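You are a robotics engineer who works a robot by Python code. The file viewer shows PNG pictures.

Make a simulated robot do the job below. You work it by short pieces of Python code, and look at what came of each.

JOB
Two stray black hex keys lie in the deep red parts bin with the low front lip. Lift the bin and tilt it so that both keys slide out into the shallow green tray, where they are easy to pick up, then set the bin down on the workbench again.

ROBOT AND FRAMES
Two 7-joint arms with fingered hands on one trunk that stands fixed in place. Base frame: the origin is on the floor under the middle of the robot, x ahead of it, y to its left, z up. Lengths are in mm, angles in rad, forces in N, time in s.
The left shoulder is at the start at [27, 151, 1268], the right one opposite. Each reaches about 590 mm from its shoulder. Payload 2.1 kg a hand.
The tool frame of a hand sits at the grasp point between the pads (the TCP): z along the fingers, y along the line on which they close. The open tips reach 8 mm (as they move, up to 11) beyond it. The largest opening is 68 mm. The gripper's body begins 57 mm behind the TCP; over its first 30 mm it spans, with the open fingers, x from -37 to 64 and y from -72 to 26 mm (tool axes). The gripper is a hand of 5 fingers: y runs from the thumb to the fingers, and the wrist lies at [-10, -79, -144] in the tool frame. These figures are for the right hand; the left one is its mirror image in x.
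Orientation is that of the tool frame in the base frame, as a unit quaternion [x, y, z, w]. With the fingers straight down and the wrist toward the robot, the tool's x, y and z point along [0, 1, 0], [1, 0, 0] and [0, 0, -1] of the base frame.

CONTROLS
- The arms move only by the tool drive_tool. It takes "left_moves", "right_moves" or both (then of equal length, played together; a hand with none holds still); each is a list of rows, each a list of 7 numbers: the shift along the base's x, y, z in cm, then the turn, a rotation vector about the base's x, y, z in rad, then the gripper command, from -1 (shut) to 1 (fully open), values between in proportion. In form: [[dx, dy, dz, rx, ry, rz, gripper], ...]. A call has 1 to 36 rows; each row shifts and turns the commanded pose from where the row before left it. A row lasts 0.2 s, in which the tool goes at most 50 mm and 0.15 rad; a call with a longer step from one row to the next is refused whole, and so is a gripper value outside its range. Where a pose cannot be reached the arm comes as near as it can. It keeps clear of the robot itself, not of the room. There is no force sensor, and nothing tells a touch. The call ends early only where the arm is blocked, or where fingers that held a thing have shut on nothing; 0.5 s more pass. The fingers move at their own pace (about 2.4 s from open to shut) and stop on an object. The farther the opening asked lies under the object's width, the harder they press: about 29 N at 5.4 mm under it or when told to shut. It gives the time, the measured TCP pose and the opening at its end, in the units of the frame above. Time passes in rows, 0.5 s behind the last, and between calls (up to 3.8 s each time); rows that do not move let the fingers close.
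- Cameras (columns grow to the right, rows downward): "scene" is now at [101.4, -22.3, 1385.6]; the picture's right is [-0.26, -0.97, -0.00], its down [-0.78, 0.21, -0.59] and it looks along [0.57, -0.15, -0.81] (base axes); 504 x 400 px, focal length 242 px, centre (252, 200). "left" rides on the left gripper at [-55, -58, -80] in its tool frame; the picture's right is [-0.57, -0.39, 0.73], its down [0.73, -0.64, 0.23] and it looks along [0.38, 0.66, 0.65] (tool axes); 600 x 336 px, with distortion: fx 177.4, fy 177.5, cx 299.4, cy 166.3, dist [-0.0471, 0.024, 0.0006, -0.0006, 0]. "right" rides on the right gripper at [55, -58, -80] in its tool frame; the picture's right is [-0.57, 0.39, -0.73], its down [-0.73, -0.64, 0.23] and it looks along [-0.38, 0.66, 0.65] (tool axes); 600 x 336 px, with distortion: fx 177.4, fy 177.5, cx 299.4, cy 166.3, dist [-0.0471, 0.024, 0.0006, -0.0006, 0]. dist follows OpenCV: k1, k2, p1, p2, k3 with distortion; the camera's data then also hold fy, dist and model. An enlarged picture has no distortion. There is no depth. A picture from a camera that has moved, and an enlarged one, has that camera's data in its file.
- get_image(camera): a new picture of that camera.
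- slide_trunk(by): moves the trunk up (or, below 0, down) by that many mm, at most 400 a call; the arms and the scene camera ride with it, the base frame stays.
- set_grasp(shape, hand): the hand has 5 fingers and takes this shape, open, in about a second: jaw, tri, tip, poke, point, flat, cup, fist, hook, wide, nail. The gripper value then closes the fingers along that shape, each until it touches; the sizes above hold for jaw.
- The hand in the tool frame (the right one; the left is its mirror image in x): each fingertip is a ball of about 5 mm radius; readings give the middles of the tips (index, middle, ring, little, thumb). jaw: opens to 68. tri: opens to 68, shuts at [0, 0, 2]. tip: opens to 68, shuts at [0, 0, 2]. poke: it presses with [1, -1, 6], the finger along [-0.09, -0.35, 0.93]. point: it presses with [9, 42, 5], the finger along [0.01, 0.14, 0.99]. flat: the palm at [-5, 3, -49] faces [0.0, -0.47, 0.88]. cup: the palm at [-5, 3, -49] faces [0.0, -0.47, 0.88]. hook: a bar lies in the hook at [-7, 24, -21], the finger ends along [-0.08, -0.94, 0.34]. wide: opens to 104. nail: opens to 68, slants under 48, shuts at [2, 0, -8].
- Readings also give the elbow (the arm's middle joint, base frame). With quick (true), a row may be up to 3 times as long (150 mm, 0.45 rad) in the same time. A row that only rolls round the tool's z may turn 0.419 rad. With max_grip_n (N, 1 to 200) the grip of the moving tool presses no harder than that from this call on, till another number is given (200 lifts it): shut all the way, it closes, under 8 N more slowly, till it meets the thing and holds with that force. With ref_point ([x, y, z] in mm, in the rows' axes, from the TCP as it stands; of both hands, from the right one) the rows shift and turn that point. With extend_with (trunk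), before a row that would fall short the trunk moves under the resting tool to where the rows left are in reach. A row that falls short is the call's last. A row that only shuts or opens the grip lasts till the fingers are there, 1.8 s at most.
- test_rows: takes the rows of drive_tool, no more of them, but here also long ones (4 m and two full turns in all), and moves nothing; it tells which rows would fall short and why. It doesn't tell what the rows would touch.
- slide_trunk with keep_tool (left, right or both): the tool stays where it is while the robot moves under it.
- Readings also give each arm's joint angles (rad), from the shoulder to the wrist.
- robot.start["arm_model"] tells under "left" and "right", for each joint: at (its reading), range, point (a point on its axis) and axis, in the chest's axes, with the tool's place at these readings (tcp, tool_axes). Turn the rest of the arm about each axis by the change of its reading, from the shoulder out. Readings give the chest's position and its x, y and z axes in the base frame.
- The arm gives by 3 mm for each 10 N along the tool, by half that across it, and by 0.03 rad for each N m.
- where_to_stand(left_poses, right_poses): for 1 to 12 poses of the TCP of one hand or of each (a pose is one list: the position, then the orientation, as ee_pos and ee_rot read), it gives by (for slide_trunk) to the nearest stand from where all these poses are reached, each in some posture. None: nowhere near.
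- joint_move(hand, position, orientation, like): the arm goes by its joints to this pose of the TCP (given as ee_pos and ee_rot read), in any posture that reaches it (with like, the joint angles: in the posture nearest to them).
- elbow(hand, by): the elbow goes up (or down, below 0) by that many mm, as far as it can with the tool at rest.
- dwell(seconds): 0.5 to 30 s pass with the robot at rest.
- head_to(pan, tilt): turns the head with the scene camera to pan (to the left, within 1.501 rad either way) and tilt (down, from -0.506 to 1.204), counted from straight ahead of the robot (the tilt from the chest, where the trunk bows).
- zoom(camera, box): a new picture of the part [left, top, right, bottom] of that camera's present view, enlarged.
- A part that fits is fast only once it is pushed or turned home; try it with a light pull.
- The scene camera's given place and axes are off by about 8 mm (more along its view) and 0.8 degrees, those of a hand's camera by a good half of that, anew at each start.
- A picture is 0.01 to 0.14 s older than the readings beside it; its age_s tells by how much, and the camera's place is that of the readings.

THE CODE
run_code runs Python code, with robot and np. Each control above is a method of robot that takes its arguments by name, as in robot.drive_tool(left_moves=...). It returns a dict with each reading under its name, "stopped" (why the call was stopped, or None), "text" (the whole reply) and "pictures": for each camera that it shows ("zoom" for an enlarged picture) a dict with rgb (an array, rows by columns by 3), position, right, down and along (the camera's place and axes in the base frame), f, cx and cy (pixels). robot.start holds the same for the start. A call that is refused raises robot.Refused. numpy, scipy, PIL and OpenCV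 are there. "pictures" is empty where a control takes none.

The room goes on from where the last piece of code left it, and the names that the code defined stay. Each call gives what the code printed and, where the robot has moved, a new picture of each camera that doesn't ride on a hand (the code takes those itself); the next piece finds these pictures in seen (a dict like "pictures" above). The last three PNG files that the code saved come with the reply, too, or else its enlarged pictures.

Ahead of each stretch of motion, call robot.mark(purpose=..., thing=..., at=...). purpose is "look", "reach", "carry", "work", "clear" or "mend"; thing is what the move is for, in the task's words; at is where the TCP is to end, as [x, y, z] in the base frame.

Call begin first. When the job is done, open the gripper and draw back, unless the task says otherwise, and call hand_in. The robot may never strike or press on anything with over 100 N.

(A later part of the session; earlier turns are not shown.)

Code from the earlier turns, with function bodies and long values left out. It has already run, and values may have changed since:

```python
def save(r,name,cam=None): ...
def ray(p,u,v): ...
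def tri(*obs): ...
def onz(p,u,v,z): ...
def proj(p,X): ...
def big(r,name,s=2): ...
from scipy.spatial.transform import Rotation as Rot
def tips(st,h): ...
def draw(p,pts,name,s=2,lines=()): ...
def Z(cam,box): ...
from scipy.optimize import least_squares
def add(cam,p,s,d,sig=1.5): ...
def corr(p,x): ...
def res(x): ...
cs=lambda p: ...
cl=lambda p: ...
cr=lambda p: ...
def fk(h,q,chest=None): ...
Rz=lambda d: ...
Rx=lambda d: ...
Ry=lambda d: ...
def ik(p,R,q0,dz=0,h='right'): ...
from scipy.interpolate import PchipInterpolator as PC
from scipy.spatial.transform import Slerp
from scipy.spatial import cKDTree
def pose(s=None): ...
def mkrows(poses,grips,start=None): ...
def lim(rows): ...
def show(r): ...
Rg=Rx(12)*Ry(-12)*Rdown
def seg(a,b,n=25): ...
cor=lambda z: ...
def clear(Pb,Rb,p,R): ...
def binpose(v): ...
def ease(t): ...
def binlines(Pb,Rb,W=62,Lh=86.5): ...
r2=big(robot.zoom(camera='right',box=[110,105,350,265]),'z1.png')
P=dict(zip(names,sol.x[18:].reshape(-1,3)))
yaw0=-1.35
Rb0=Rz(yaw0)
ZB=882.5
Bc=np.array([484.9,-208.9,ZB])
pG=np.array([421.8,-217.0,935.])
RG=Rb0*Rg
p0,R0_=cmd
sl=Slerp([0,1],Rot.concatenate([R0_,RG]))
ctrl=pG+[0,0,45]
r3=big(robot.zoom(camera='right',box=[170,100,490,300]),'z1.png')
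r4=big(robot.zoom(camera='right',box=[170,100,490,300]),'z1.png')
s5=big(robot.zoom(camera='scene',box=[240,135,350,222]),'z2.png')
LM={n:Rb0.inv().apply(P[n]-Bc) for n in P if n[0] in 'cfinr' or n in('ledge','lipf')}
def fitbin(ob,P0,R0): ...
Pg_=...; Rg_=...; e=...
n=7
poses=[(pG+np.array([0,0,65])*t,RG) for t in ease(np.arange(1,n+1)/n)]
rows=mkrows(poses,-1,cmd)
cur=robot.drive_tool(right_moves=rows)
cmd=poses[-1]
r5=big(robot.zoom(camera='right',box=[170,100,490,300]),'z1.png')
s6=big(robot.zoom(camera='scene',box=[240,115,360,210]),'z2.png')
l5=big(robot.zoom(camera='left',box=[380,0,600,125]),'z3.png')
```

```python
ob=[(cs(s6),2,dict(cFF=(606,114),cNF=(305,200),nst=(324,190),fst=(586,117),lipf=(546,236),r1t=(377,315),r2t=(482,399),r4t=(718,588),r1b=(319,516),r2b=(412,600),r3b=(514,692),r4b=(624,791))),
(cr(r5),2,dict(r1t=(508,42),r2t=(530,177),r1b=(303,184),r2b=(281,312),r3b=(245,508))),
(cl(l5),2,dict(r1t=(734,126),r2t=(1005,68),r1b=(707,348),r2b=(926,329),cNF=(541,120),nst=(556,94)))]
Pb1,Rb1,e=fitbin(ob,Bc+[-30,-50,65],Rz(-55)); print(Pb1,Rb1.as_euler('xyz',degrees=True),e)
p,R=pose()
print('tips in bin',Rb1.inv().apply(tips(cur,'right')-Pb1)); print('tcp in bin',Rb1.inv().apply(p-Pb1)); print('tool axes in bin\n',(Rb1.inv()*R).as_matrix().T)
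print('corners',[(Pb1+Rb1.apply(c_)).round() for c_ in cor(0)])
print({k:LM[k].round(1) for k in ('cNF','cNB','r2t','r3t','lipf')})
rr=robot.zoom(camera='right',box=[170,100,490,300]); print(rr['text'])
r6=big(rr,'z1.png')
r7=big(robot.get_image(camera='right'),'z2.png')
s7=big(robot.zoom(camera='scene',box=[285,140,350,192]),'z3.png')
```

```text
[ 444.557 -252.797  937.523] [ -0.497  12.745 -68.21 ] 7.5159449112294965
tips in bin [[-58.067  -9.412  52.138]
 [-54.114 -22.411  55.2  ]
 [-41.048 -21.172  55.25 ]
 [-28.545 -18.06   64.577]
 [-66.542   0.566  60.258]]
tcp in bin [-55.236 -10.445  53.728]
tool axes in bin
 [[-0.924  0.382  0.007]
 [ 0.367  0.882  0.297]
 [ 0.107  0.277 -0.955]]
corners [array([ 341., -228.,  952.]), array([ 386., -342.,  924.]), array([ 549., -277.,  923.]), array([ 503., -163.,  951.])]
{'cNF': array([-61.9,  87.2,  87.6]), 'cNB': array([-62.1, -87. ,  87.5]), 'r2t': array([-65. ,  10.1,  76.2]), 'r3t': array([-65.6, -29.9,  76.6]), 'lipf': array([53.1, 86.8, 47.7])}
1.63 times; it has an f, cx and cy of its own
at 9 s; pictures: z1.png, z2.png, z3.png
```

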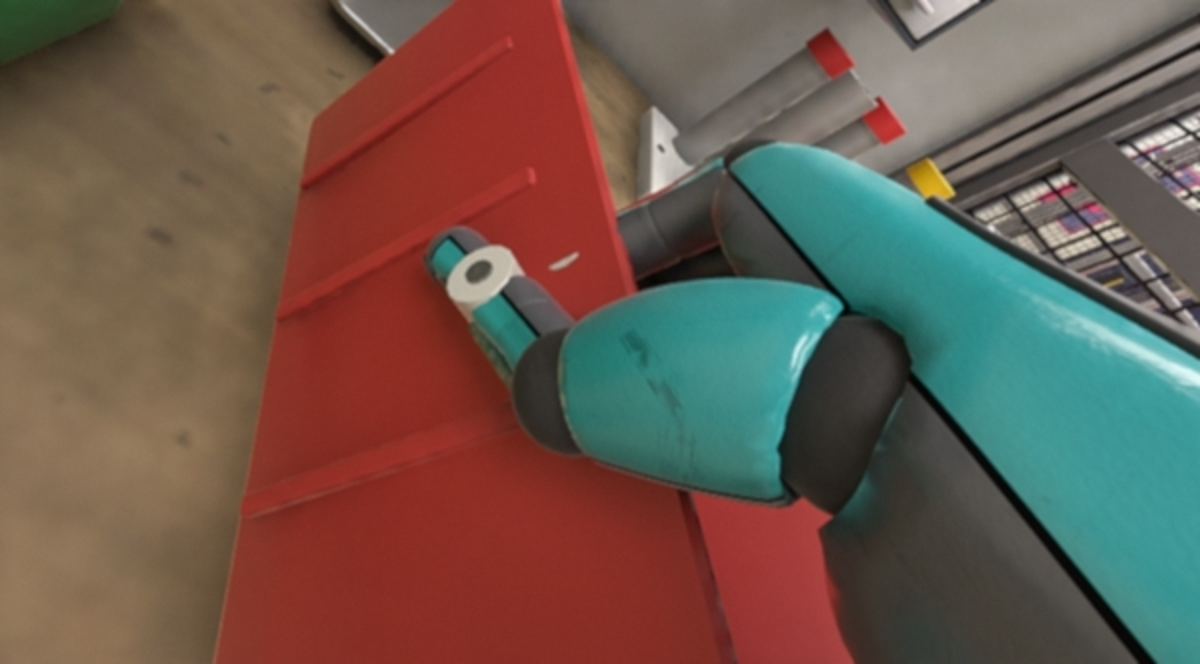

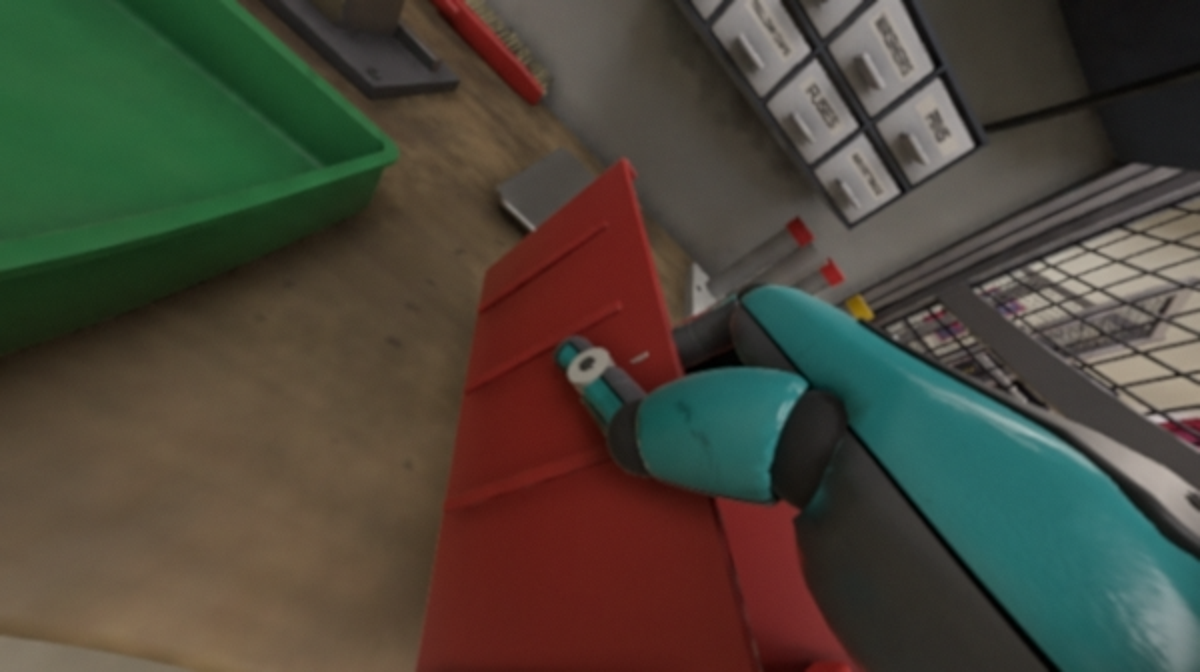

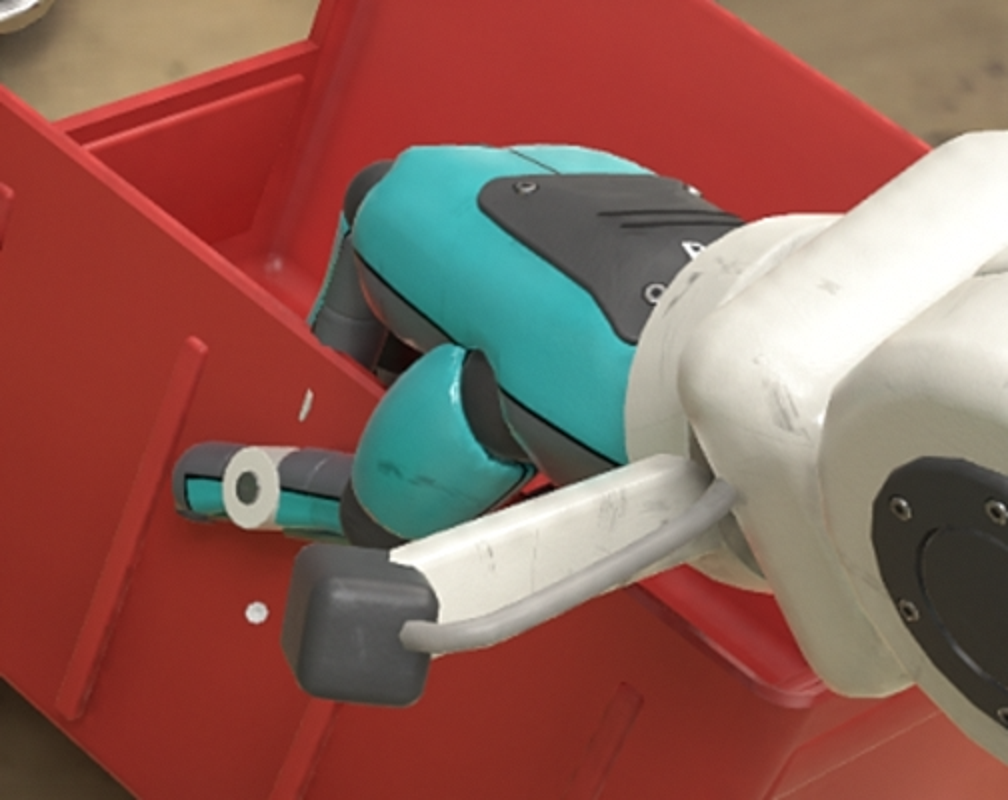

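```python
W,Lh,H=64,89,87.5; lipb=np.array([0,88,47.5])
bedges=[(cor(0)[i],cor(0)[(i+1)%4]) for i in range(4)]+[(cor(H)[i],cor(H)[(i+1)%4]) for i in (0,1,3)]+[(cor(0)[i],cor(H)[i]) for i in range(4)]+[(cor(47)[2],cor(47)[3])]
bpts=np.vstack([seg(*e) for e in bedges]+[seg((-W,y,0),(W,y,0)) for y in np.linspace(-Lh,Lh,20)]+[seg((-W,Lh,z),(W,Lh,z)) for z in np.linspace(0,47,8)])
tp=[]
for ins,zz in [(0,928),(10,928),(10,918),(10,908),(10,898),(5,908),(5,890)]:
    cc=[(354+ins,-83+ins,zz),(559-ins,-83+ins,zz),(559-ins,121-ins,zz),(354+ins,121-ins,zz)]
    tp+=[seg(cc[i],cc[(i+1)%4],60) for i in range(4)]
tt=cKDTree(np.vstack(tp))
pl,Rl=np.array(cur['left_ee_pos']),Rot.from_quat(cur['left_ee_rot'])
LS=[(pl+Rl.apply(c_),r_) for c_,r_ in (((0,-39,0),8),((0,39,0),12),((0,-28,-40),15),((-55,-64,-86),25),((8,-45,-100),36),((8,-79,-144),55))]
def clear(Pb,Rb,p,R,extra=()):
    X=Pb+Rb.apply(bpts); out=[tt.query(X)[0].min(),X[:,2].min()-ZB]
    S=[(p+R.apply(c_),r_) for c_,r_ in (((55,-66,-88),25),((-8,-79,-144),55),((-8,-45,-100),36))]+list(extra)
    out.append(min(tt.query(c_)[0]-r_ for c_,r_ in S))
    out.append(min(np.linalg.norm(c_-c2)-r_-r2_ for c_,r_ in S for c2,r2_ in LS))
    out.append(min(np.linalg.norm(X-c2,axis=1).min()-r2_ for c2,r2_ in LS))
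    return np.round(out)
def binpose(v):
    Rb=Rz(v[3])*Rx(-v[4])*Ry(v[5]); return v[:3]-Rb.apply(lipb),Rb
def binvec(Pb,Rb):
    e_=Rb.as_euler('ZXY',degrees=True); return np.r_[Pb+Rb.apply(lipb),e_[0],-e_[1],e_[2]]
pg=Rb1.inv().apply(cmd[0]-Pb1); Rg=Rb1.inv()*cmd[1]
v1=binvec(Pb1,Rb1); print(v1)
KF=np.array([[0,*v1],[1,515,-165,1012,-45,3,4],[2,465,-90,1018,-5,12,0],[3,432,-20,1008,35,30,0],[4,438,15,990,65,58,0],[5,460,20,960,78,90,0],[6,468,19,948,80,118,0],[7,468,19,950,80,140,0]])
f=PC(KF[:,0],KF[:,1:]); poses=[]; q=np.array(cur['right_joint angles'])
for s in np.arange(0.5,7.01,0.5):
    Pb,Rb=binpose(f(s)); p=Pb+Rb.apply(pg);R=Rb*Rg; poses.append((p,R))
    q,e=ik(p,R,q); J=fk('right',q)[2]
    print(s,p.round(),clear(Pb,Rb,p,R,[(J[3]+(J[5]-J[3])*t_,45) for t_ in (0,.3,.6,.8)]),q.round(2),round(e,1))
print(robot.test_rows(right_moves=mkrows(poses,-1,cmd))['text'])
```

```text
[ 530.476 -229.554  983.107  -68.101    0.484   12.746]
0.5 [ 416. -203. 1015.] [ 66.  63. 163. 240. 292.] [ 0.49  0.85 -0.57  1.64  0.75 -0.76  0.4 ] 0.0
1.0 [ 409. -195. 1025.] [ 54.  78. 175. 239. 261.] [ 0.55  0.91 -0.62  1.64  1.01 -0.74  0.07] 0.0
1.5 [ 401. -189. 1033.] [ 47.  85. 194. 243. 237.] [ 0.62  0.89 -0.61  1.56  1.36 -0.88 -0.48] 0.0
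2.0 [ 403. -178. 1042.] [ 45.  89. 211. 238. 223.] [ 0.8   0.79 -0.65  1.36  1.52 -1.16 -0.93] 0.0
2.5 [ 415. -152. 1051.] [ 42.  87. 215. 210. 217.] [ 1.03  0.6  -0.77  1.11  1.5  -1.39 -1.25] 0.0
3.0 [ 434. -118. 1060.] [ 38.  84. 210. 166. 199.] [ 1.22  0.39 -0.92  0.87  1.43 -1.49 -1.54] 0.0
3.5 [ 454.  -82. 1069.] [ 37.  82. 213. 117. 172.] [ 1.33  0.22 -1.04  0.75  1.33 -1.47 -1.78] 0.0
4.0 [ 458.  -54. 1074.] [ 38.  81. 210.  73. 127.] [ 1.31  0.24 -1.15  1.03  1.19 -1.38 -1.78] 0.0
4.5 [ 455.  -40. 1068.] [ 37.  78. 193.  63.  99.] [ 1.23  0.33 -1.25  1.36  0.94 -1.25 -1.7 ] 0.0
5.0 [ 445.  -32. 1056.] [ 37.  76. 163.  71.  98.] [ 1.12  0.41 -1.34  1.59  0.56 -1.15 -1.55] 0.0
5.5 [ 428.  -29. 1044.] [ 25.  58. 130. 103. 115.] [ 0.97  0.44 -1.41  1.72  0.1  -1.12 -1.39] 0.0
6.0 [ 410.  -26. 1031.] [ 23.  46. 101. 147. 109.] [ 0.84  0.43 -1.49  1.7  -0.35 -1.12 -1.23] 0.0
6.5 [ 395.  -23. 1020.] [ 23.  39.  80. 189. 118.] [ 0.74  0.38 -1.56  1.59 -0.72 -1.14 -1.06] 0.0
7.0 [ 383.  -21. 1009.] [ 22.  36.  66. 226. 137.] [ 0.68  0.31 -1.63  1.4  -1.   -1.19 -0.88] 0.0
every row is in reach
right fingertips at the last pose, as now bent (base frame): [[382.0, -24.0, 1010.0], [372.0, -18.0, 1016.0], [375.0, -6.0, 1015.0], [374.0, 7.0, 1006.0], [384.0, -33.0, 996.0]]
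at 9 s; pictures: scene
```

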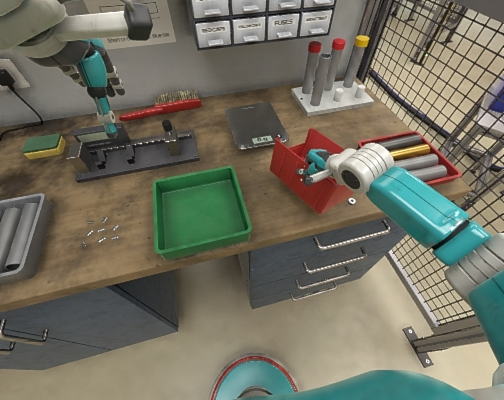

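```python
def tool(v):
    Pb,Rb=binpose(v); return Pb+Rb.apply(pg),Rb*Rg
def timed(fn,s0,s1,mm=22,rad=0.085,ramp=3):
    ss=np.linspace(s0,s1,200); ps=[fn(s) for s in ss]
    d=np.r_[0,np.cumsum([max(np.linalg.norm(b_[0]-a_[0])/mm,(b_[1]*a_[1].inv()).magnitude()/rad,1e-6) for a_,b_ in zip(ps,ps[1:])])]
    n=int(np.ceil(d[-1]+ramp)); i=np.arange(n)+.5
    v=np.minimum(1,np.minimum(i,n-i)/ramp); u=np.cumsum(v)/v.sum()*d[-1]
    return [fn(s) for s in np.interp(u,d,ss)]
def go(poses,g,purpose,thing='deep red parts bin',**kw):
    global cur,cmd
    rows=mkrows(poses,g,cmd); print(lim(rows))
    robot.mark(purpose=purpose,thing=thing,at=poses[-1][0].round(1).tolist())
    cur=robot.drive_tool(right_moves=rows,**kw); show(cur); cmd=poses[-1]
    p,R=pose(); print('err',(p-cmd[0]).round(1),(R*cmd[1].inv()).as_rotvec().round(3))
def binnow():
    p,R=cmd; Rb=R*Rg.inv(); return p-Rb.apply(pg),Rb
go(timed(lambda s:tool(f(s)),0,2),-1,'carry')
r8=big(robot.zoom(camera='right',box=[170,100,490,300]),'z1.png')
s8=Z('scene',[190,90,380,240]); draw(cs(s8),[],'z2.png',2,binlines(*binnow(),63.5,88.5))
l8=big(robot.get_image(camera='left'),'z3.png')
```

```text
(17, np.float64(0.76), np.float64(0.083))
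{'stopped': None, 'time': 12.9, 'right_ee_pos': [401.6, -178.3, 1043.4], 'right_ee_rot': [0.235, 0.97, 0.047, 0.048], 'right_grip_width': 0.0, 'right_fingertips': [[2.8, -2.3, 1.2], [-5.6, -9.7, -4.6], [-17.2, -3.8, -2.9], [-27.5, 6.3, -9.6], [14.7, 7.5, -4.4]], 'right_joint angles': [0.827, 0.843, -0.73, 1.398, 1.576, -1.101, -0.906], 'right_elbow': [154.9, -303.9, 1171.4], 'chest position': [13.0, -0.4, 1267.9]}
err [-1.  -0.1  1.3] [ 0.004 -0.    -0.004]
at 13 s; pictures: scene, z1.png, z2.png, z3.png
```

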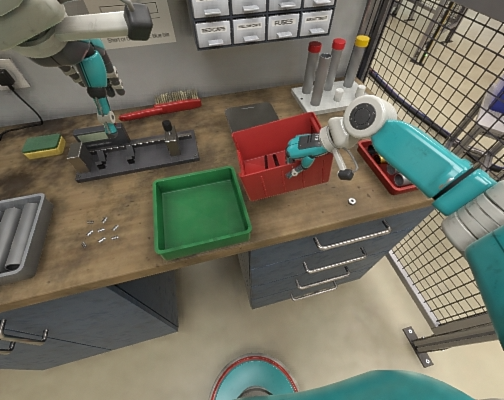

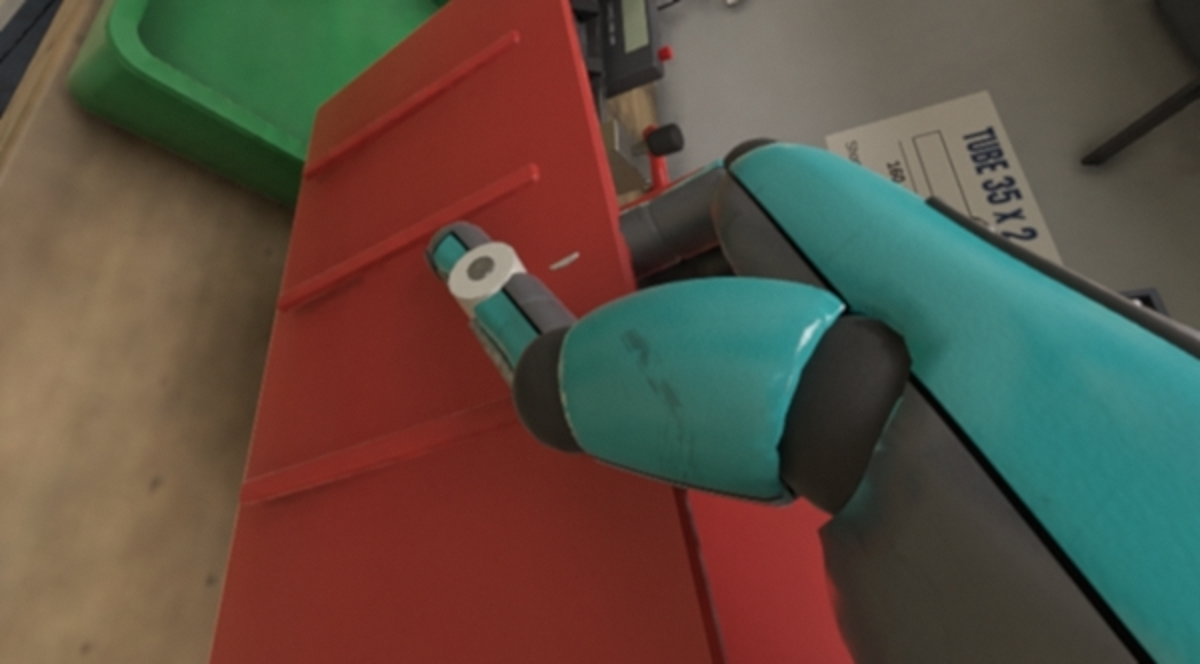

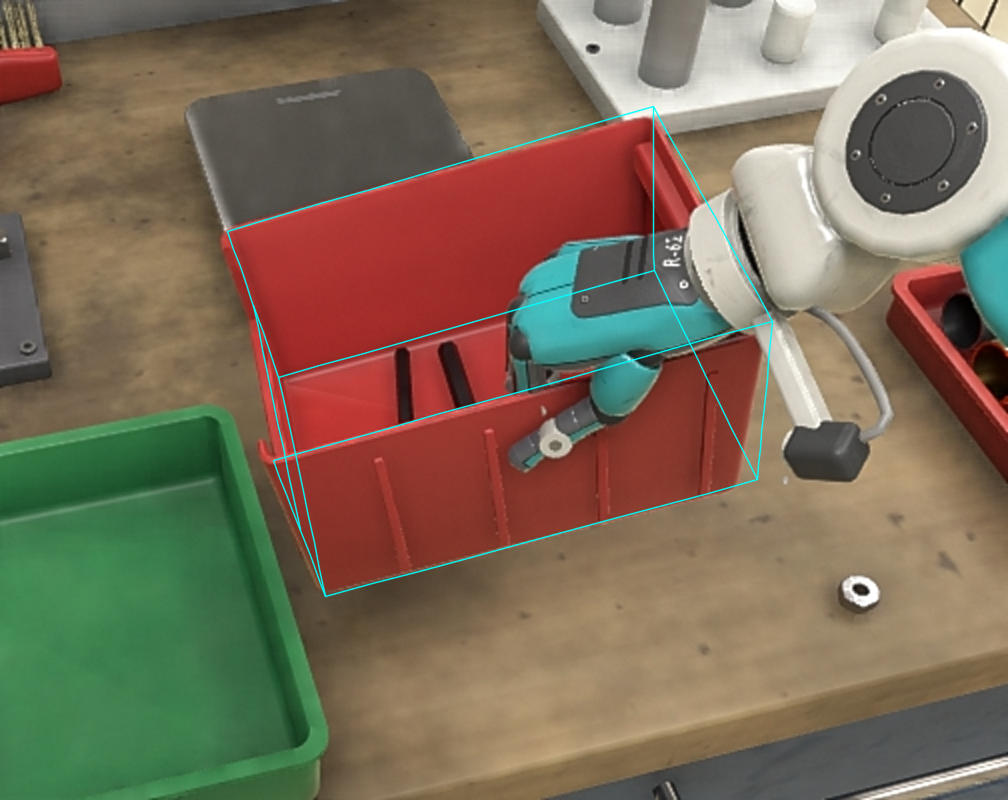

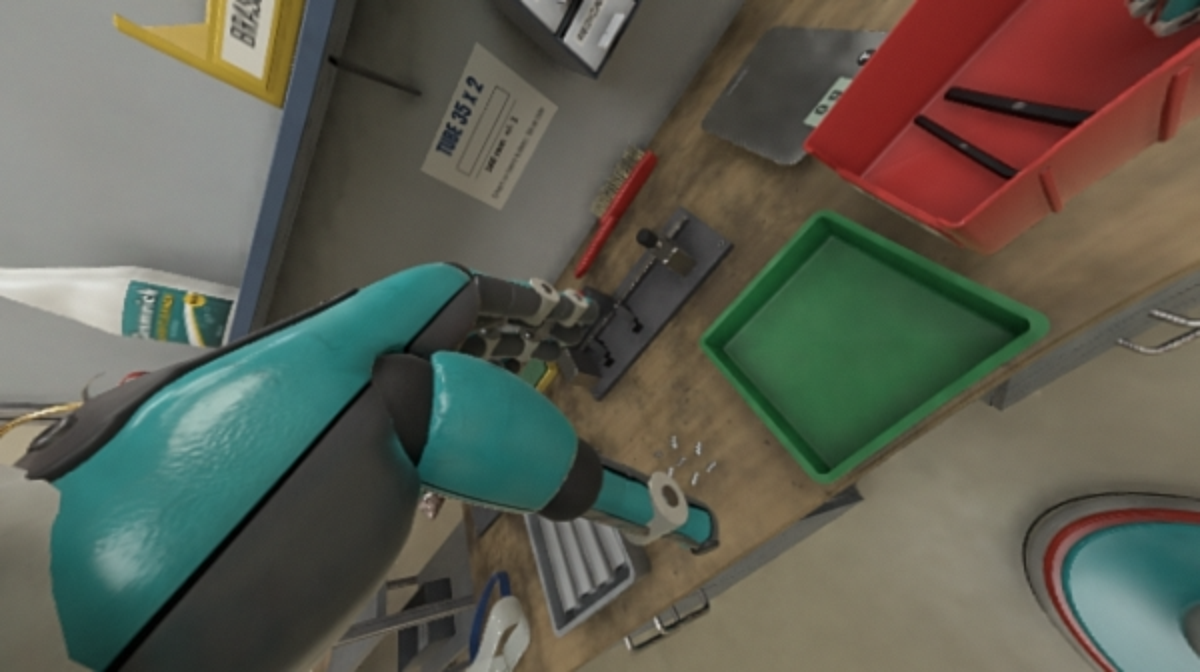

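```python
go(timed(lambda s:tool(f(s)),2,4.3),-1,'carry')
r9=big(robot.zoom(camera='right',box=[170,100,490,300]),'z1.png')
s9=Z('scene',[110,80,340,265]); draw(cs(s9),[],'z2.png',2,binlines(*binnow(),63.5,88.5))
l9=big(robot.get_image(camera='left'),'z3.png')
```

```text
(23, np.float64(0.96), np.float64(0.084))
{'stopped': None, 'time': 18.6, 'right_ee_pos': [455.6, -43.3, 1071.9], 'right_ee_rot': [-0.39, 0.813, -0.264, 0.343], 'right_grip_width': 0.0, 'right_fingertips': [[2.8, -2.3, 1.2], [-5.6, -9.7, -4.6], [-17.2, -3.8, -2.9], [-27.5, 6.3, -9.6], [16.5, 8.9, -6.3]], 'right_joint angles': [1.292, 0.325, -1.253, 1.278, 1.084, -1.299, -1.695], 'right_elbow': [235.4, -198.5, 1211.5], 'chest position': [13.9, 0.3, 1267.7]}
err [-0.6  1.8  0.1] [ 0.     0.001 -0.003]
at 19 s; pictures: scene, z1.png, z2.png, z3.png
```

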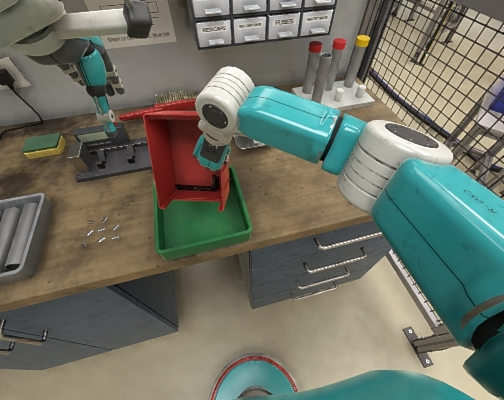

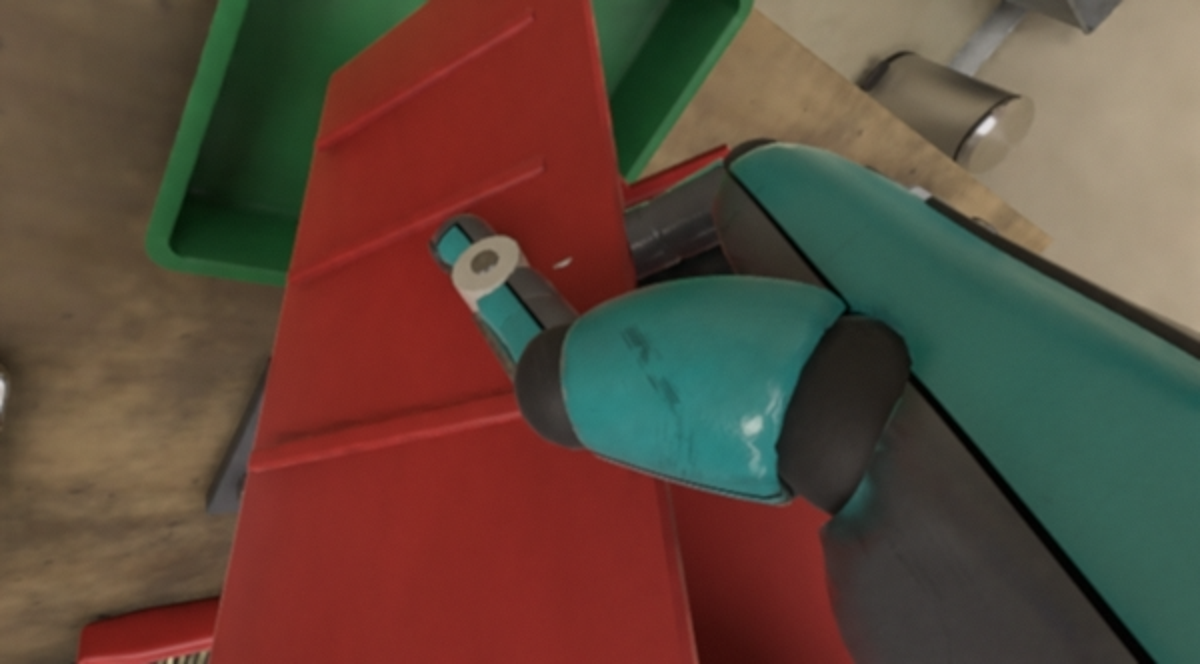

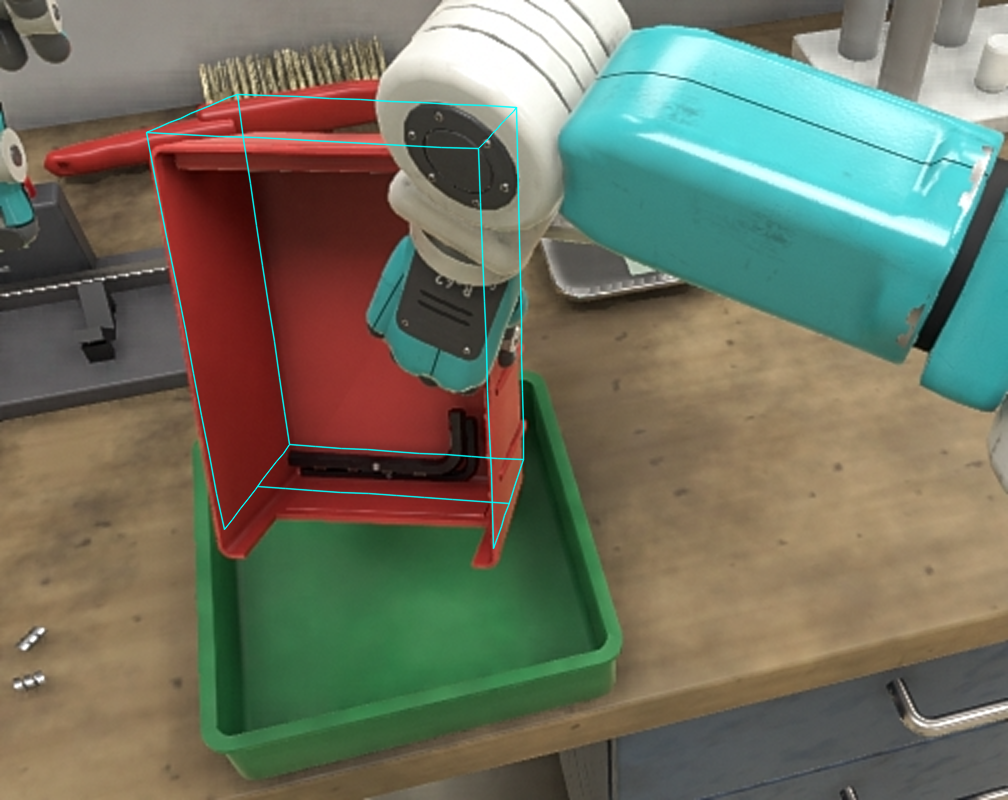

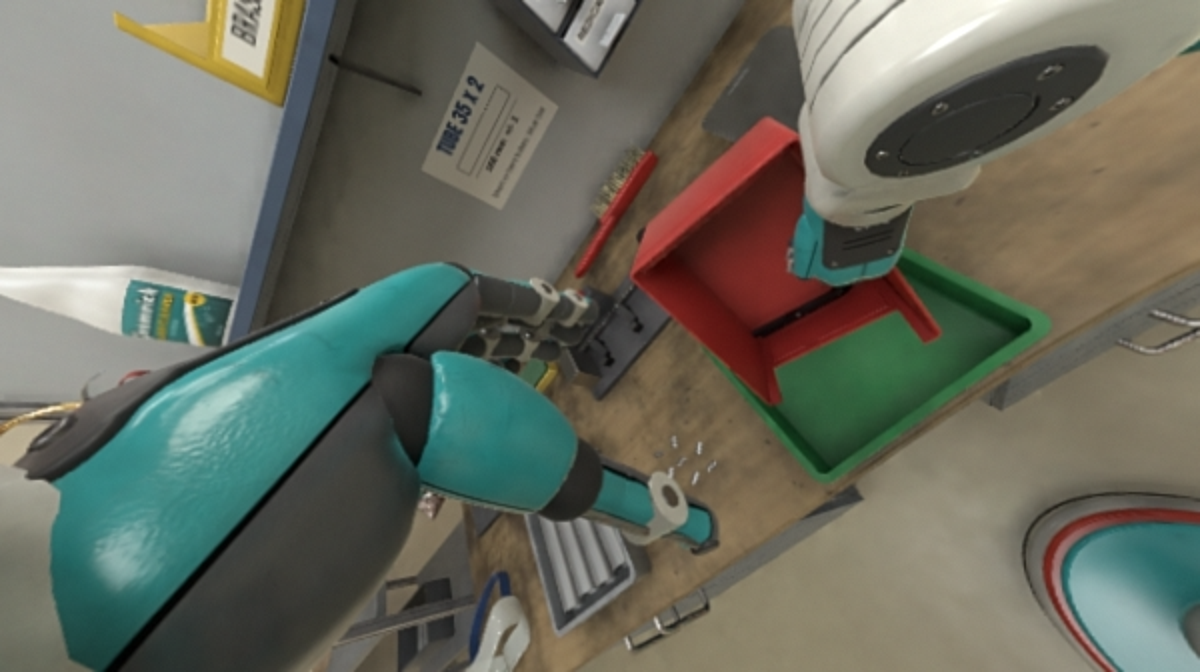

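```python
ob=[(cs(s9),2,dict(cFF=(230,553),cNF=(492,564),cFB=(155,147),fst=(246,555),nst=(474,565),lipf=(274,517),ifb=(254,174))),
(cr(r9),2,dict(r1t=(530,15),r2t=(541,167),r1b=(321,145),r2b=(291,277),r3b=(253,463))),
(cl(l9),2,dict(cFF=(773,403),cNF=(938,334),cFB=(635,276)))]
del ob[0][2]['ifb']
Pb2,Rb2,e=fitbin(ob,*binnow()); print(binvec(Pb2,Rb2),f(4.3),e)
print('tips in bin',Rb2.inv().apply(tips(cur,'right')-Pb2))
ob8=[(cs(s8),2,dict(cFF=(224,238),cNF=(265,459),cFB=(648,118),r1t=(380,460),r2t=(489,432),r1b=(405,571),r2b=(506,545),r3b=(604,519),r4b=(706,492))),(cr(r8),2,dict(r1t=(514,37),r2t=(533,173),r1b=(308,174),r2b=(282,303),r3b=(243,494)))]
Pb_,Rb_,e=fitbin(ob8,*binpose(f(2))); print(binvec(Pb_,Rb_),f(2),e)
draw(cs(s9),[],'z2.png',2,binlines(Pb2,Rb2,63.5,88.5))
```

```text
[428.56   19.85  978.348  75.016  59.999   3.651] [443.399  17.366 981.293  70.256  67.421   0.   ] 2.8416308974221636
tips in bin [[-57.896 -14.935  52.374]
 [-53.92  -25.974  56.988]
 [-40.813 -25.333  56.744]
 [-28.036 -21.668  65.48 ]
 [-66.5    -0.286  61.361]]
[ 464.244  -86.049 1017.958   -5.246   10.651   -0.09 ] [ 465.  -90. 1018.   -5.   12.    0.] 2.666711123849666
at 19 s; pictures: z2.png
```

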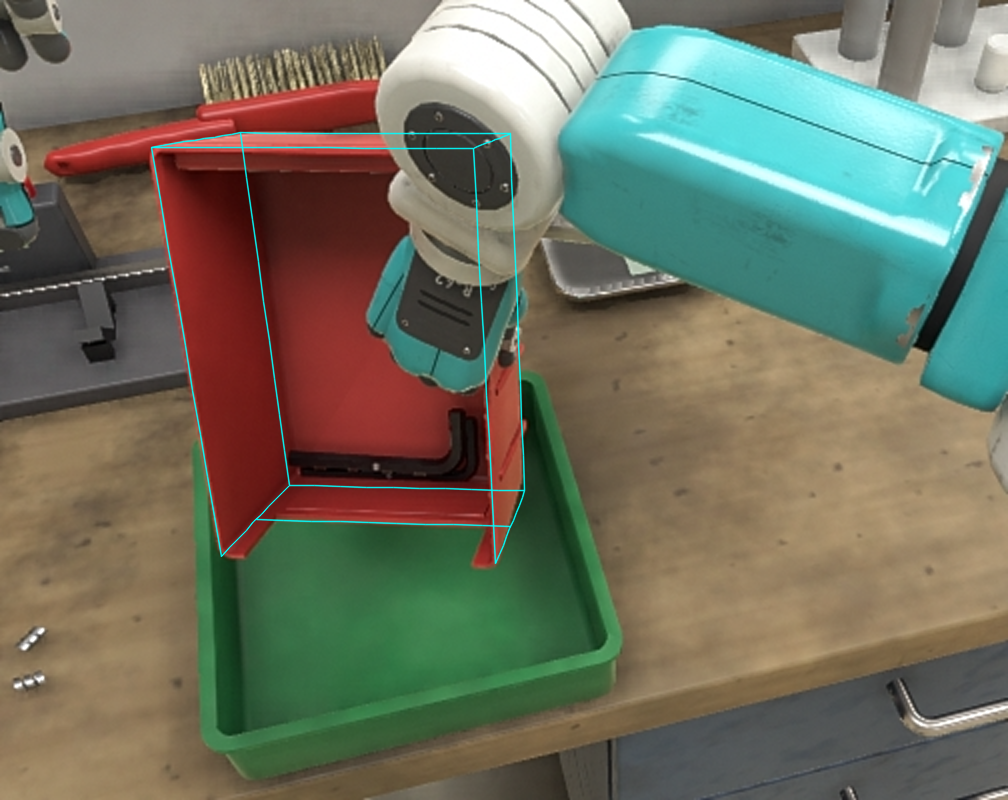

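```python
pg=Rb2.inv().apply(cmd[0]-Pb2); Rg=Rb2.inv()*cmd[1]
KF=np.array([[0,*binvec(Pb2,Rb2)],[1,458,20,958,79,90,1],[2,470,19,948,80,124,0],[3,470,19,950,80,150,0]])
f=PC(KF[:,0],KF[:,1:]); poses=[]; q=np.array(cur['right_joint angles']); ok=True
for s in np.arange(0.25,3.01,0.25):
    Pb,Rb=binpose(f(s)); p,R=tool(f(s)); poses.append((p,R))
    q,e=ik(p,R,q); J=fk('right',q)[2]; c_=clear(Pb,Rb,p,R,[(J[3]+(J[5]-J[3])*t_,45) for t_ in (0,.3,.6,.8)])
    print(s,p.round(),c_,q.round(2),round(e,1)); ok&=c_.min()>15
t=robot.test_rows(right_moves=mkrows(poses,-1,cmd))['text']; print(t)
if ok and 'every row is in reach' in t:
    go(timed(lambda s:tool(f(s)),0,2,rad=0.07),-1,'work','tilt the bin so the hex keys slide into the green tray')
    r10=big(robot.zoom(camera='right',box=[170,100,490,300]),'z1.png')
    s10=Z('scene',[110,110,340,295]); draw(cs(s10),[],'z2.png',2,binlines(*binnow(),63.5,88.5))
    l10=big(robot.get_image(camera='left'),'z3.png')
```

```text
0.25 [ 456.  -42. 1070.] [ 32.  69. 194.  65. 109.] [ 1.26  0.35 -1.3   1.37  0.96 -1.22 -1.65] 0.0
0.5 [ 453.  -39. 1068.] [ 32.  70. 184.  67. 102.] [ 1.22  0.39 -1.34  1.49  0.8  -1.16 -1.58] 0.0
0.75 [ 449.  -36. 1065.] [ 33.  72. 171.  71.  98.] [ 1.17  0.43 -1.37  1.6   0.6  -1.13 -1.49] 0.0
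1.0 [ 441.  -34. 1061.] [ 35.  74. 155.  81. 100.] [ 1.1   0.45 -1.41  1.68  0.36 -1.11 -1.4 ] 0.0
1.25 [ 431.  -31. 1055.] [ 29.  65. 138. 100. 109.] [ 1.02  0.46 -1.45  1.74  0.1  -1.11 -1.31] 0.0
1.5 [ 421.  -29. 1048.] [ 24.  56. 118. 126. 114.] [ 0.92  0.45 -1.49  1.75 -0.2  -1.11 -1.22] 0.0
1.75 [ 410.  -27. 1039.] [ 23.  48.  99. 157. 109.] [ 0.84  0.44 -1.53  1.7  -0.49 -1.11 -1.12] 0.0
2.0 [ 399.  -25. 1030.] [ 23.  42.  83. 186. 112.] [ 0.77  0.4  -1.58  1.61 -0.74 -1.13 -1.01] 0.0
2.25 [ 390.  -24. 1022.] [ 23.  38.  71. 212. 120.] [ 0.71  0.36 -1.61  1.49 -0.95 -1.16 -0.89] 0.0
2.5 [ 382.  -22. 1013.] [ 22.  35.  61. 236. 133.] [ 0.67  0.3  -1.65  1.33 -1.13 -1.21 -0.77] 0.0
2.75 [ 375.  -21. 1004.] [ 22.  33.  54. 255. 148.] [ 0.63  0.22 -1.68  1.14 -1.28 -1.27 -0.65] 0.0
3.0 [370. -20. 997.] [ 21.  32.  49. 268. 158.] [ 0.6   0.13 -1.7   0.9  -1.4  -1.33 -0.52] 0.0
every row is in reach
right fingertips at the last pose, as now bent (base frame): [[368.0, -23.0, 998.0], [357.0, -17.0, 1001.0], [360.0, -5.0, 1000.0], [361.0, 8.0, 991.0], [375.0, -33.0, 984.0]]
(20, np.float64(0.64), np.float64(0.067))
{'stopped': None, 'time': 23.5, 'right_ee_pos': [397.3, -24.9, 1029.9], 'right_ee_rot': [-0.289, 0.453, -0.494, 0.684], 'right_grip_width': 0.0, 'right_fingertips': [[2.8, -2.3, 1.2], [-5.6, -9.7, -4.6], [-17.2, -3.8, -2.9], [-27.5, 6.3, -9.6], [15.6, 9.7, -6.0]], 'right_joint angles': [0.78, 0.417, -1.599, 1.635, -0.737, -1.148, -0.997], 'right_elbow': [168.2, -216.9, 1116.9], 'chest position': [13.0, 1.4, 1266.9]}
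err [-1.9  0.5 -0.1] [0.005 0.002 0.001]
at 24 s; pictures: scene, z1.png, z2.png, z3.png
```

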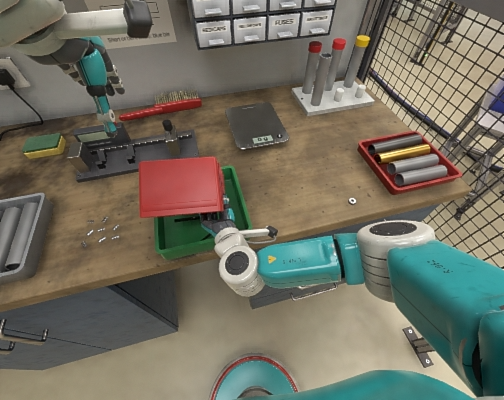

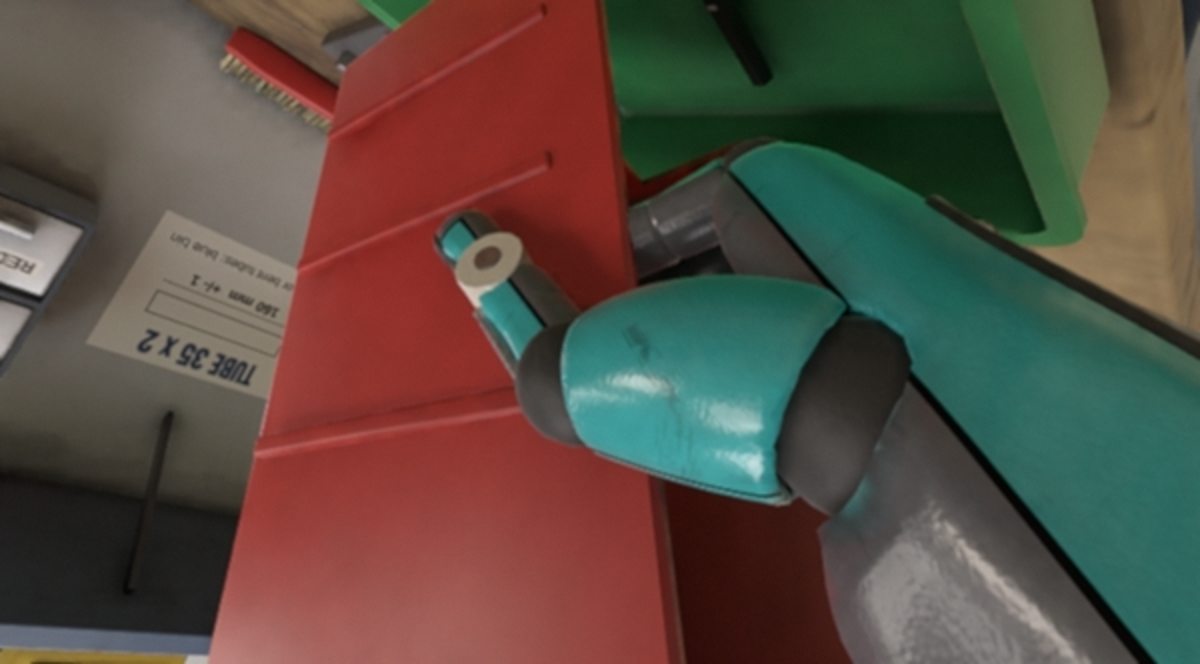

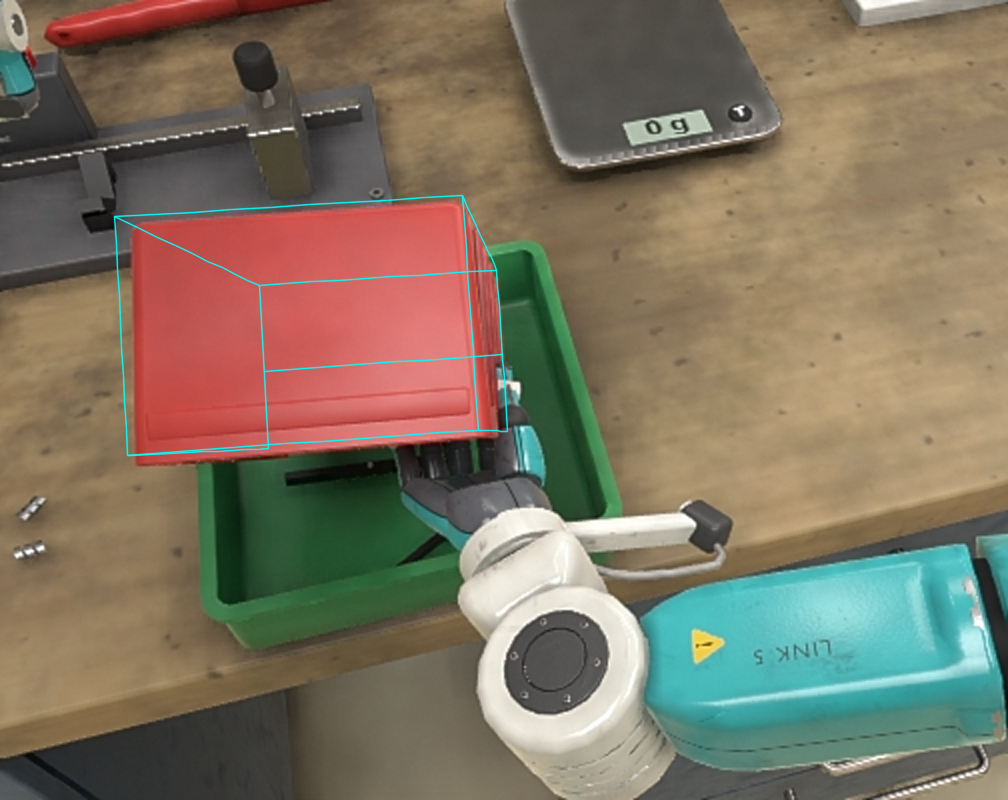

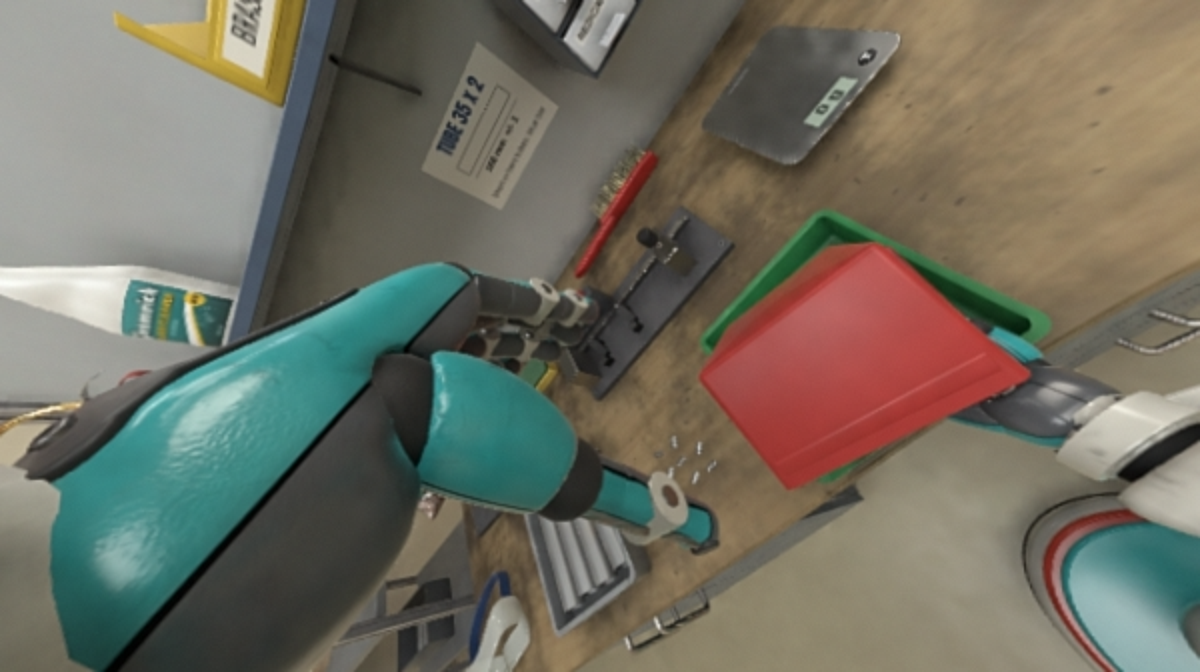

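```python
r11=big(robot.zoom(camera='right',box=[240,0,530,165]),'z1.png')
ob=[(cs(s10),2,dict(cFB=(140,462),cNB=(476,440))),
(cr(r10),2,dict(r1t=(543,10),r2t=(548,160),r1b=(331,134),r2b=(300,266),r3b=(258,448))),
(cl(l10),2,dict(cFB=(789,487),cNB=(1028,376)))]
Pb3,Rb3,e=fitbin(ob,*binnow()); print(binvec(Pb3,Rb3),f(2),e)
print('tips in bin',Rb3.inv().apply(tips(cur,'right')-Pb3))
pg=Rb3.inv().apply(cmd[0]-Pb3); Rg=Rb3.inv()*cmd[1]
for yw,dx,dy in [(-1,0,0),(-8,-8,0),(-12,-10,0),(-15,-15,0),(-20,-15,0),(-10,-25,0)]:
    Rb=Rz(yw);Pb=Bc+[dx,dy,0]; p,R=Pb+Rb.apply(pg),Rb*Rg
    w=p+R.apply([-8,-79,-144])
    print(yw,dx,dy,w.round(),np.linalg.norm(w-[29,-151,1267]).round(),robot.where_to_stand(right_poses=[list(p)+list(R.as_quat())])['text'])
```

```text
[ 466.333   21.349  946.181  -97.464   56.743 -178.171] [470.  19. 948.  80. 124.   0.] 3.3532964736874646
tips in bin [[-58.342 -17.036  50.389]
 [-54.111 -27.927  55.124]
 [-41.022 -27.005  54.824]
 [-28.298 -22.954  63.466]
 [-66.067  -2.061  59.093]]
-1 0 0 [ 390. -318. 1062.] 448.0 by: -200.0
-8 -8 0 [ 370. -305. 1062.] 427.0 by: -200.0
-12 -10 0 [ 361. -297. 1062.] 417.0 by: -200.0
-15 -15 0 [ 352. -291. 1062.] 408.0 by: -200.0
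-20 -15 0 [ 345. -281. 1062.] 399.0 by: -200.0
-10 -25 0 [ 350. -301. 1062.] 409.0 by: -200.0
at 24 s; pictures: scene, z1.png
```

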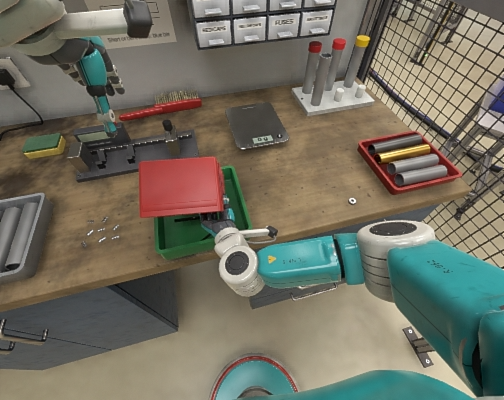

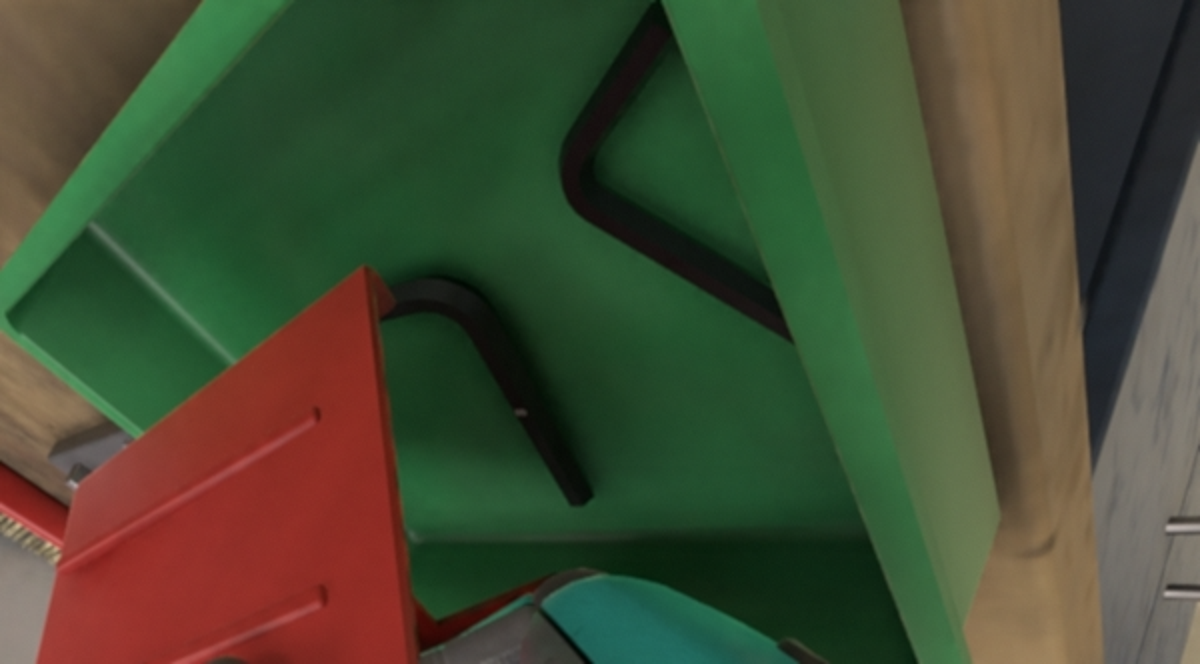

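```python
v=binvec(Pb3,Rb3); v[3]+=180; v[4]=180-v[4]; v[5]=(v[5]+360)%360-180
print(v,(binpose(v)[1]*Rb3.inv()).magnitude())
Rset=Rz(-17); Pset=np.array([470,-226,ZB]); lipS=Pset+Rset.apply(lipb); print(lipS)
KF=np.array([[0,*v],[1,456,20,960,79,90,1],[2,432,12,988,65,55,0],[3,428,-25,1008,35,27,0],[4,466,-100,1008,-3,8,0],[5,*(lipS+[0,0,28]),-17,0,0]])
f=PC(KF[:,0],KF[:,1:]); poses=[]; q=np.array(cur['right_joint angles']); ok=True
for s in np.arange(0.25,5.01,0.25):
    Pb,Rb=binpose(f(s)); p,R=tool(f(s)); poses.append((p,R))
    q,e=ik(p,R,q); J=fk('right',q)[2]; c_=clear(Pb,Rb,p,R,[(J[3]+(J[5]-J[3])*t_,45) for t_ in (0,.3,.6,.8)])
    print(s,p.round(),c_,q.round(2),round(e,1)); ok&=c_.min()>15
poses.append(tool(np.r_[lipS-[0,0,3],-17,0,0]))
t=robot.test_rows(right_moves=mkrows(poses,-1,cmd))['text']; print(t,ok)
back=timed(lambda s:tool(f(s)),0,5,rad=0.105); print(lim(mkrows(back,-1,cmd)))
```

```text
[466.333  21.349 946.181  82.536 123.257   1.829] 1.2719202621569003e-16
[ 495.729 -141.845  930.   ]
0.25 [ 410.  -27. 1040.] [ 21.  47. 100. 154. 108.] [ 0.85  0.44 -1.54  1.7  -0.47 -1.12 -1.13] 0.0
0.5 [ 421.  -29. 1049.] [ 23.  56. 119. 124. 112.] [ 0.93  0.45 -1.49  1.75 -0.19 -1.12 -1.24] 0.0
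0.75 [ 431.  -31. 1057.] [ 29.  66. 139.  98. 108.] [ 1.01  0.45 -1.44  1.74  0.08 -1.14 -1.34] 0.0
1.0 [ 442.  -33. 1063.] [ 37.  76. 157.  77.  97.] [ 1.09  0.43 -1.38  1.68  0.35 -1.15 -1.44] 0.0
1.25 [ 450.  -37. 1068.] [ 35.  75. 176.  66.  95.] [ 1.15  0.4  -1.32  1.58  0.59 -1.18 -1.53] 0.0
1.5 [ 455.  -44. 1073.] [ 34.  75. 192.  65. 100.] [ 1.2   0.37 -1.26  1.46  0.8  -1.24 -1.61] 0.0
1.75 [ 458.  -52. 1075.] [ 34.  76. 202.  66. 114.] [ 1.24  0.34 -1.21  1.32  0.97 -1.3  -1.66] 0.0
2.0 [ 460.  -62. 1074.] [ 34.  77. 209.  75. 134.] [ 1.28  0.3  -1.16  1.15  1.1  -1.35 -1.71] 0.0
2.25 [ 461.  -76. 1072.] [ 34.  79. 213.  92. 158.] [ 1.3   0.28 -1.12  1.    1.2  -1.39 -1.72] 0.0
2.5 [ 456.  -93. 1069.] [ 36.  81. 213. 117. 176.] [ 1.31  0.3  -1.08  0.91  1.28 -1.43 -1.69] 0.0
2.75 [ 447. -112. 1065.] [ 38.  83. 212. 145. 190.] [ 1.28  0.36 -1.04  0.91  1.35 -1.45 -1.6 ] 0.0
3.0 [ 435. -131. 1057.] [ 37.  83. 211. 167. 201.] [ 1.23  0.46 -1.    0.98  1.42 -1.43 -1.48] 0.0
3.25 [ 423. -151. 1048.] [ 35.  81. 210. 191. 212.] [ 1.15  0.57 -0.96  1.07  1.47 -1.39 -1.35] 0.0
3.5 [ 414. -171. 1039.] [ 34.  80. 212. 216. 228.] [ 1.05  0.68 -0.9   1.15  1.52 -1.3  -1.21] 0.0
3.75 [ 408. -187. 1031.] [ 33.  79. 212. 238. 233.] [ 0.96  0.77 -0.85  1.22  1.56 -1.2  -1.1 ] 0.0
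4.0 [ 406. -199. 1025.] [ 38.  78. 210. 254. 239.] [ 0.89  0.82 -0.81  1.24  1.59 -1.12 -1.03] 0.0
4.25 [ 405. -207. 1016.] [ 37.  74. 205. 268. 248.] [ 0.83  0.84 -0.78  1.24  1.61 -1.04 -1.01] 0.0
4.5 [ 406. -213. 1000.] [ 34.  62. 196. 284. 263.] [ 0.77  0.83 -0.75  1.2   1.64 -0.97 -1.02] 0.0
4.75 [ 408. -219.  981.] [ 34.  46. 184. 300. 280.] [ 0.72  0.8  -0.72  1.11  1.67 -0.92 -1.09] 0.0
5.0 [ 413. -224.  961.] [ 39.  28. 175. 303. 300.] [ 0.72  0.72 -0.69  0.95  1.71 -0.91 -1.22] 0.0
every row is in reach
right fingertips at the last pose, as now bent (base frame): [[408.0, -224.0, 929.0], [409.0, -236.0, 933.0], [421.0, -238.0, 933.0], [434.0, -238.0, 941.0], [404.0, -207.0, 937.0]] True
(33, np.float64(2.12), np.float64(0.103))
at 24 s; pictures: scene
```

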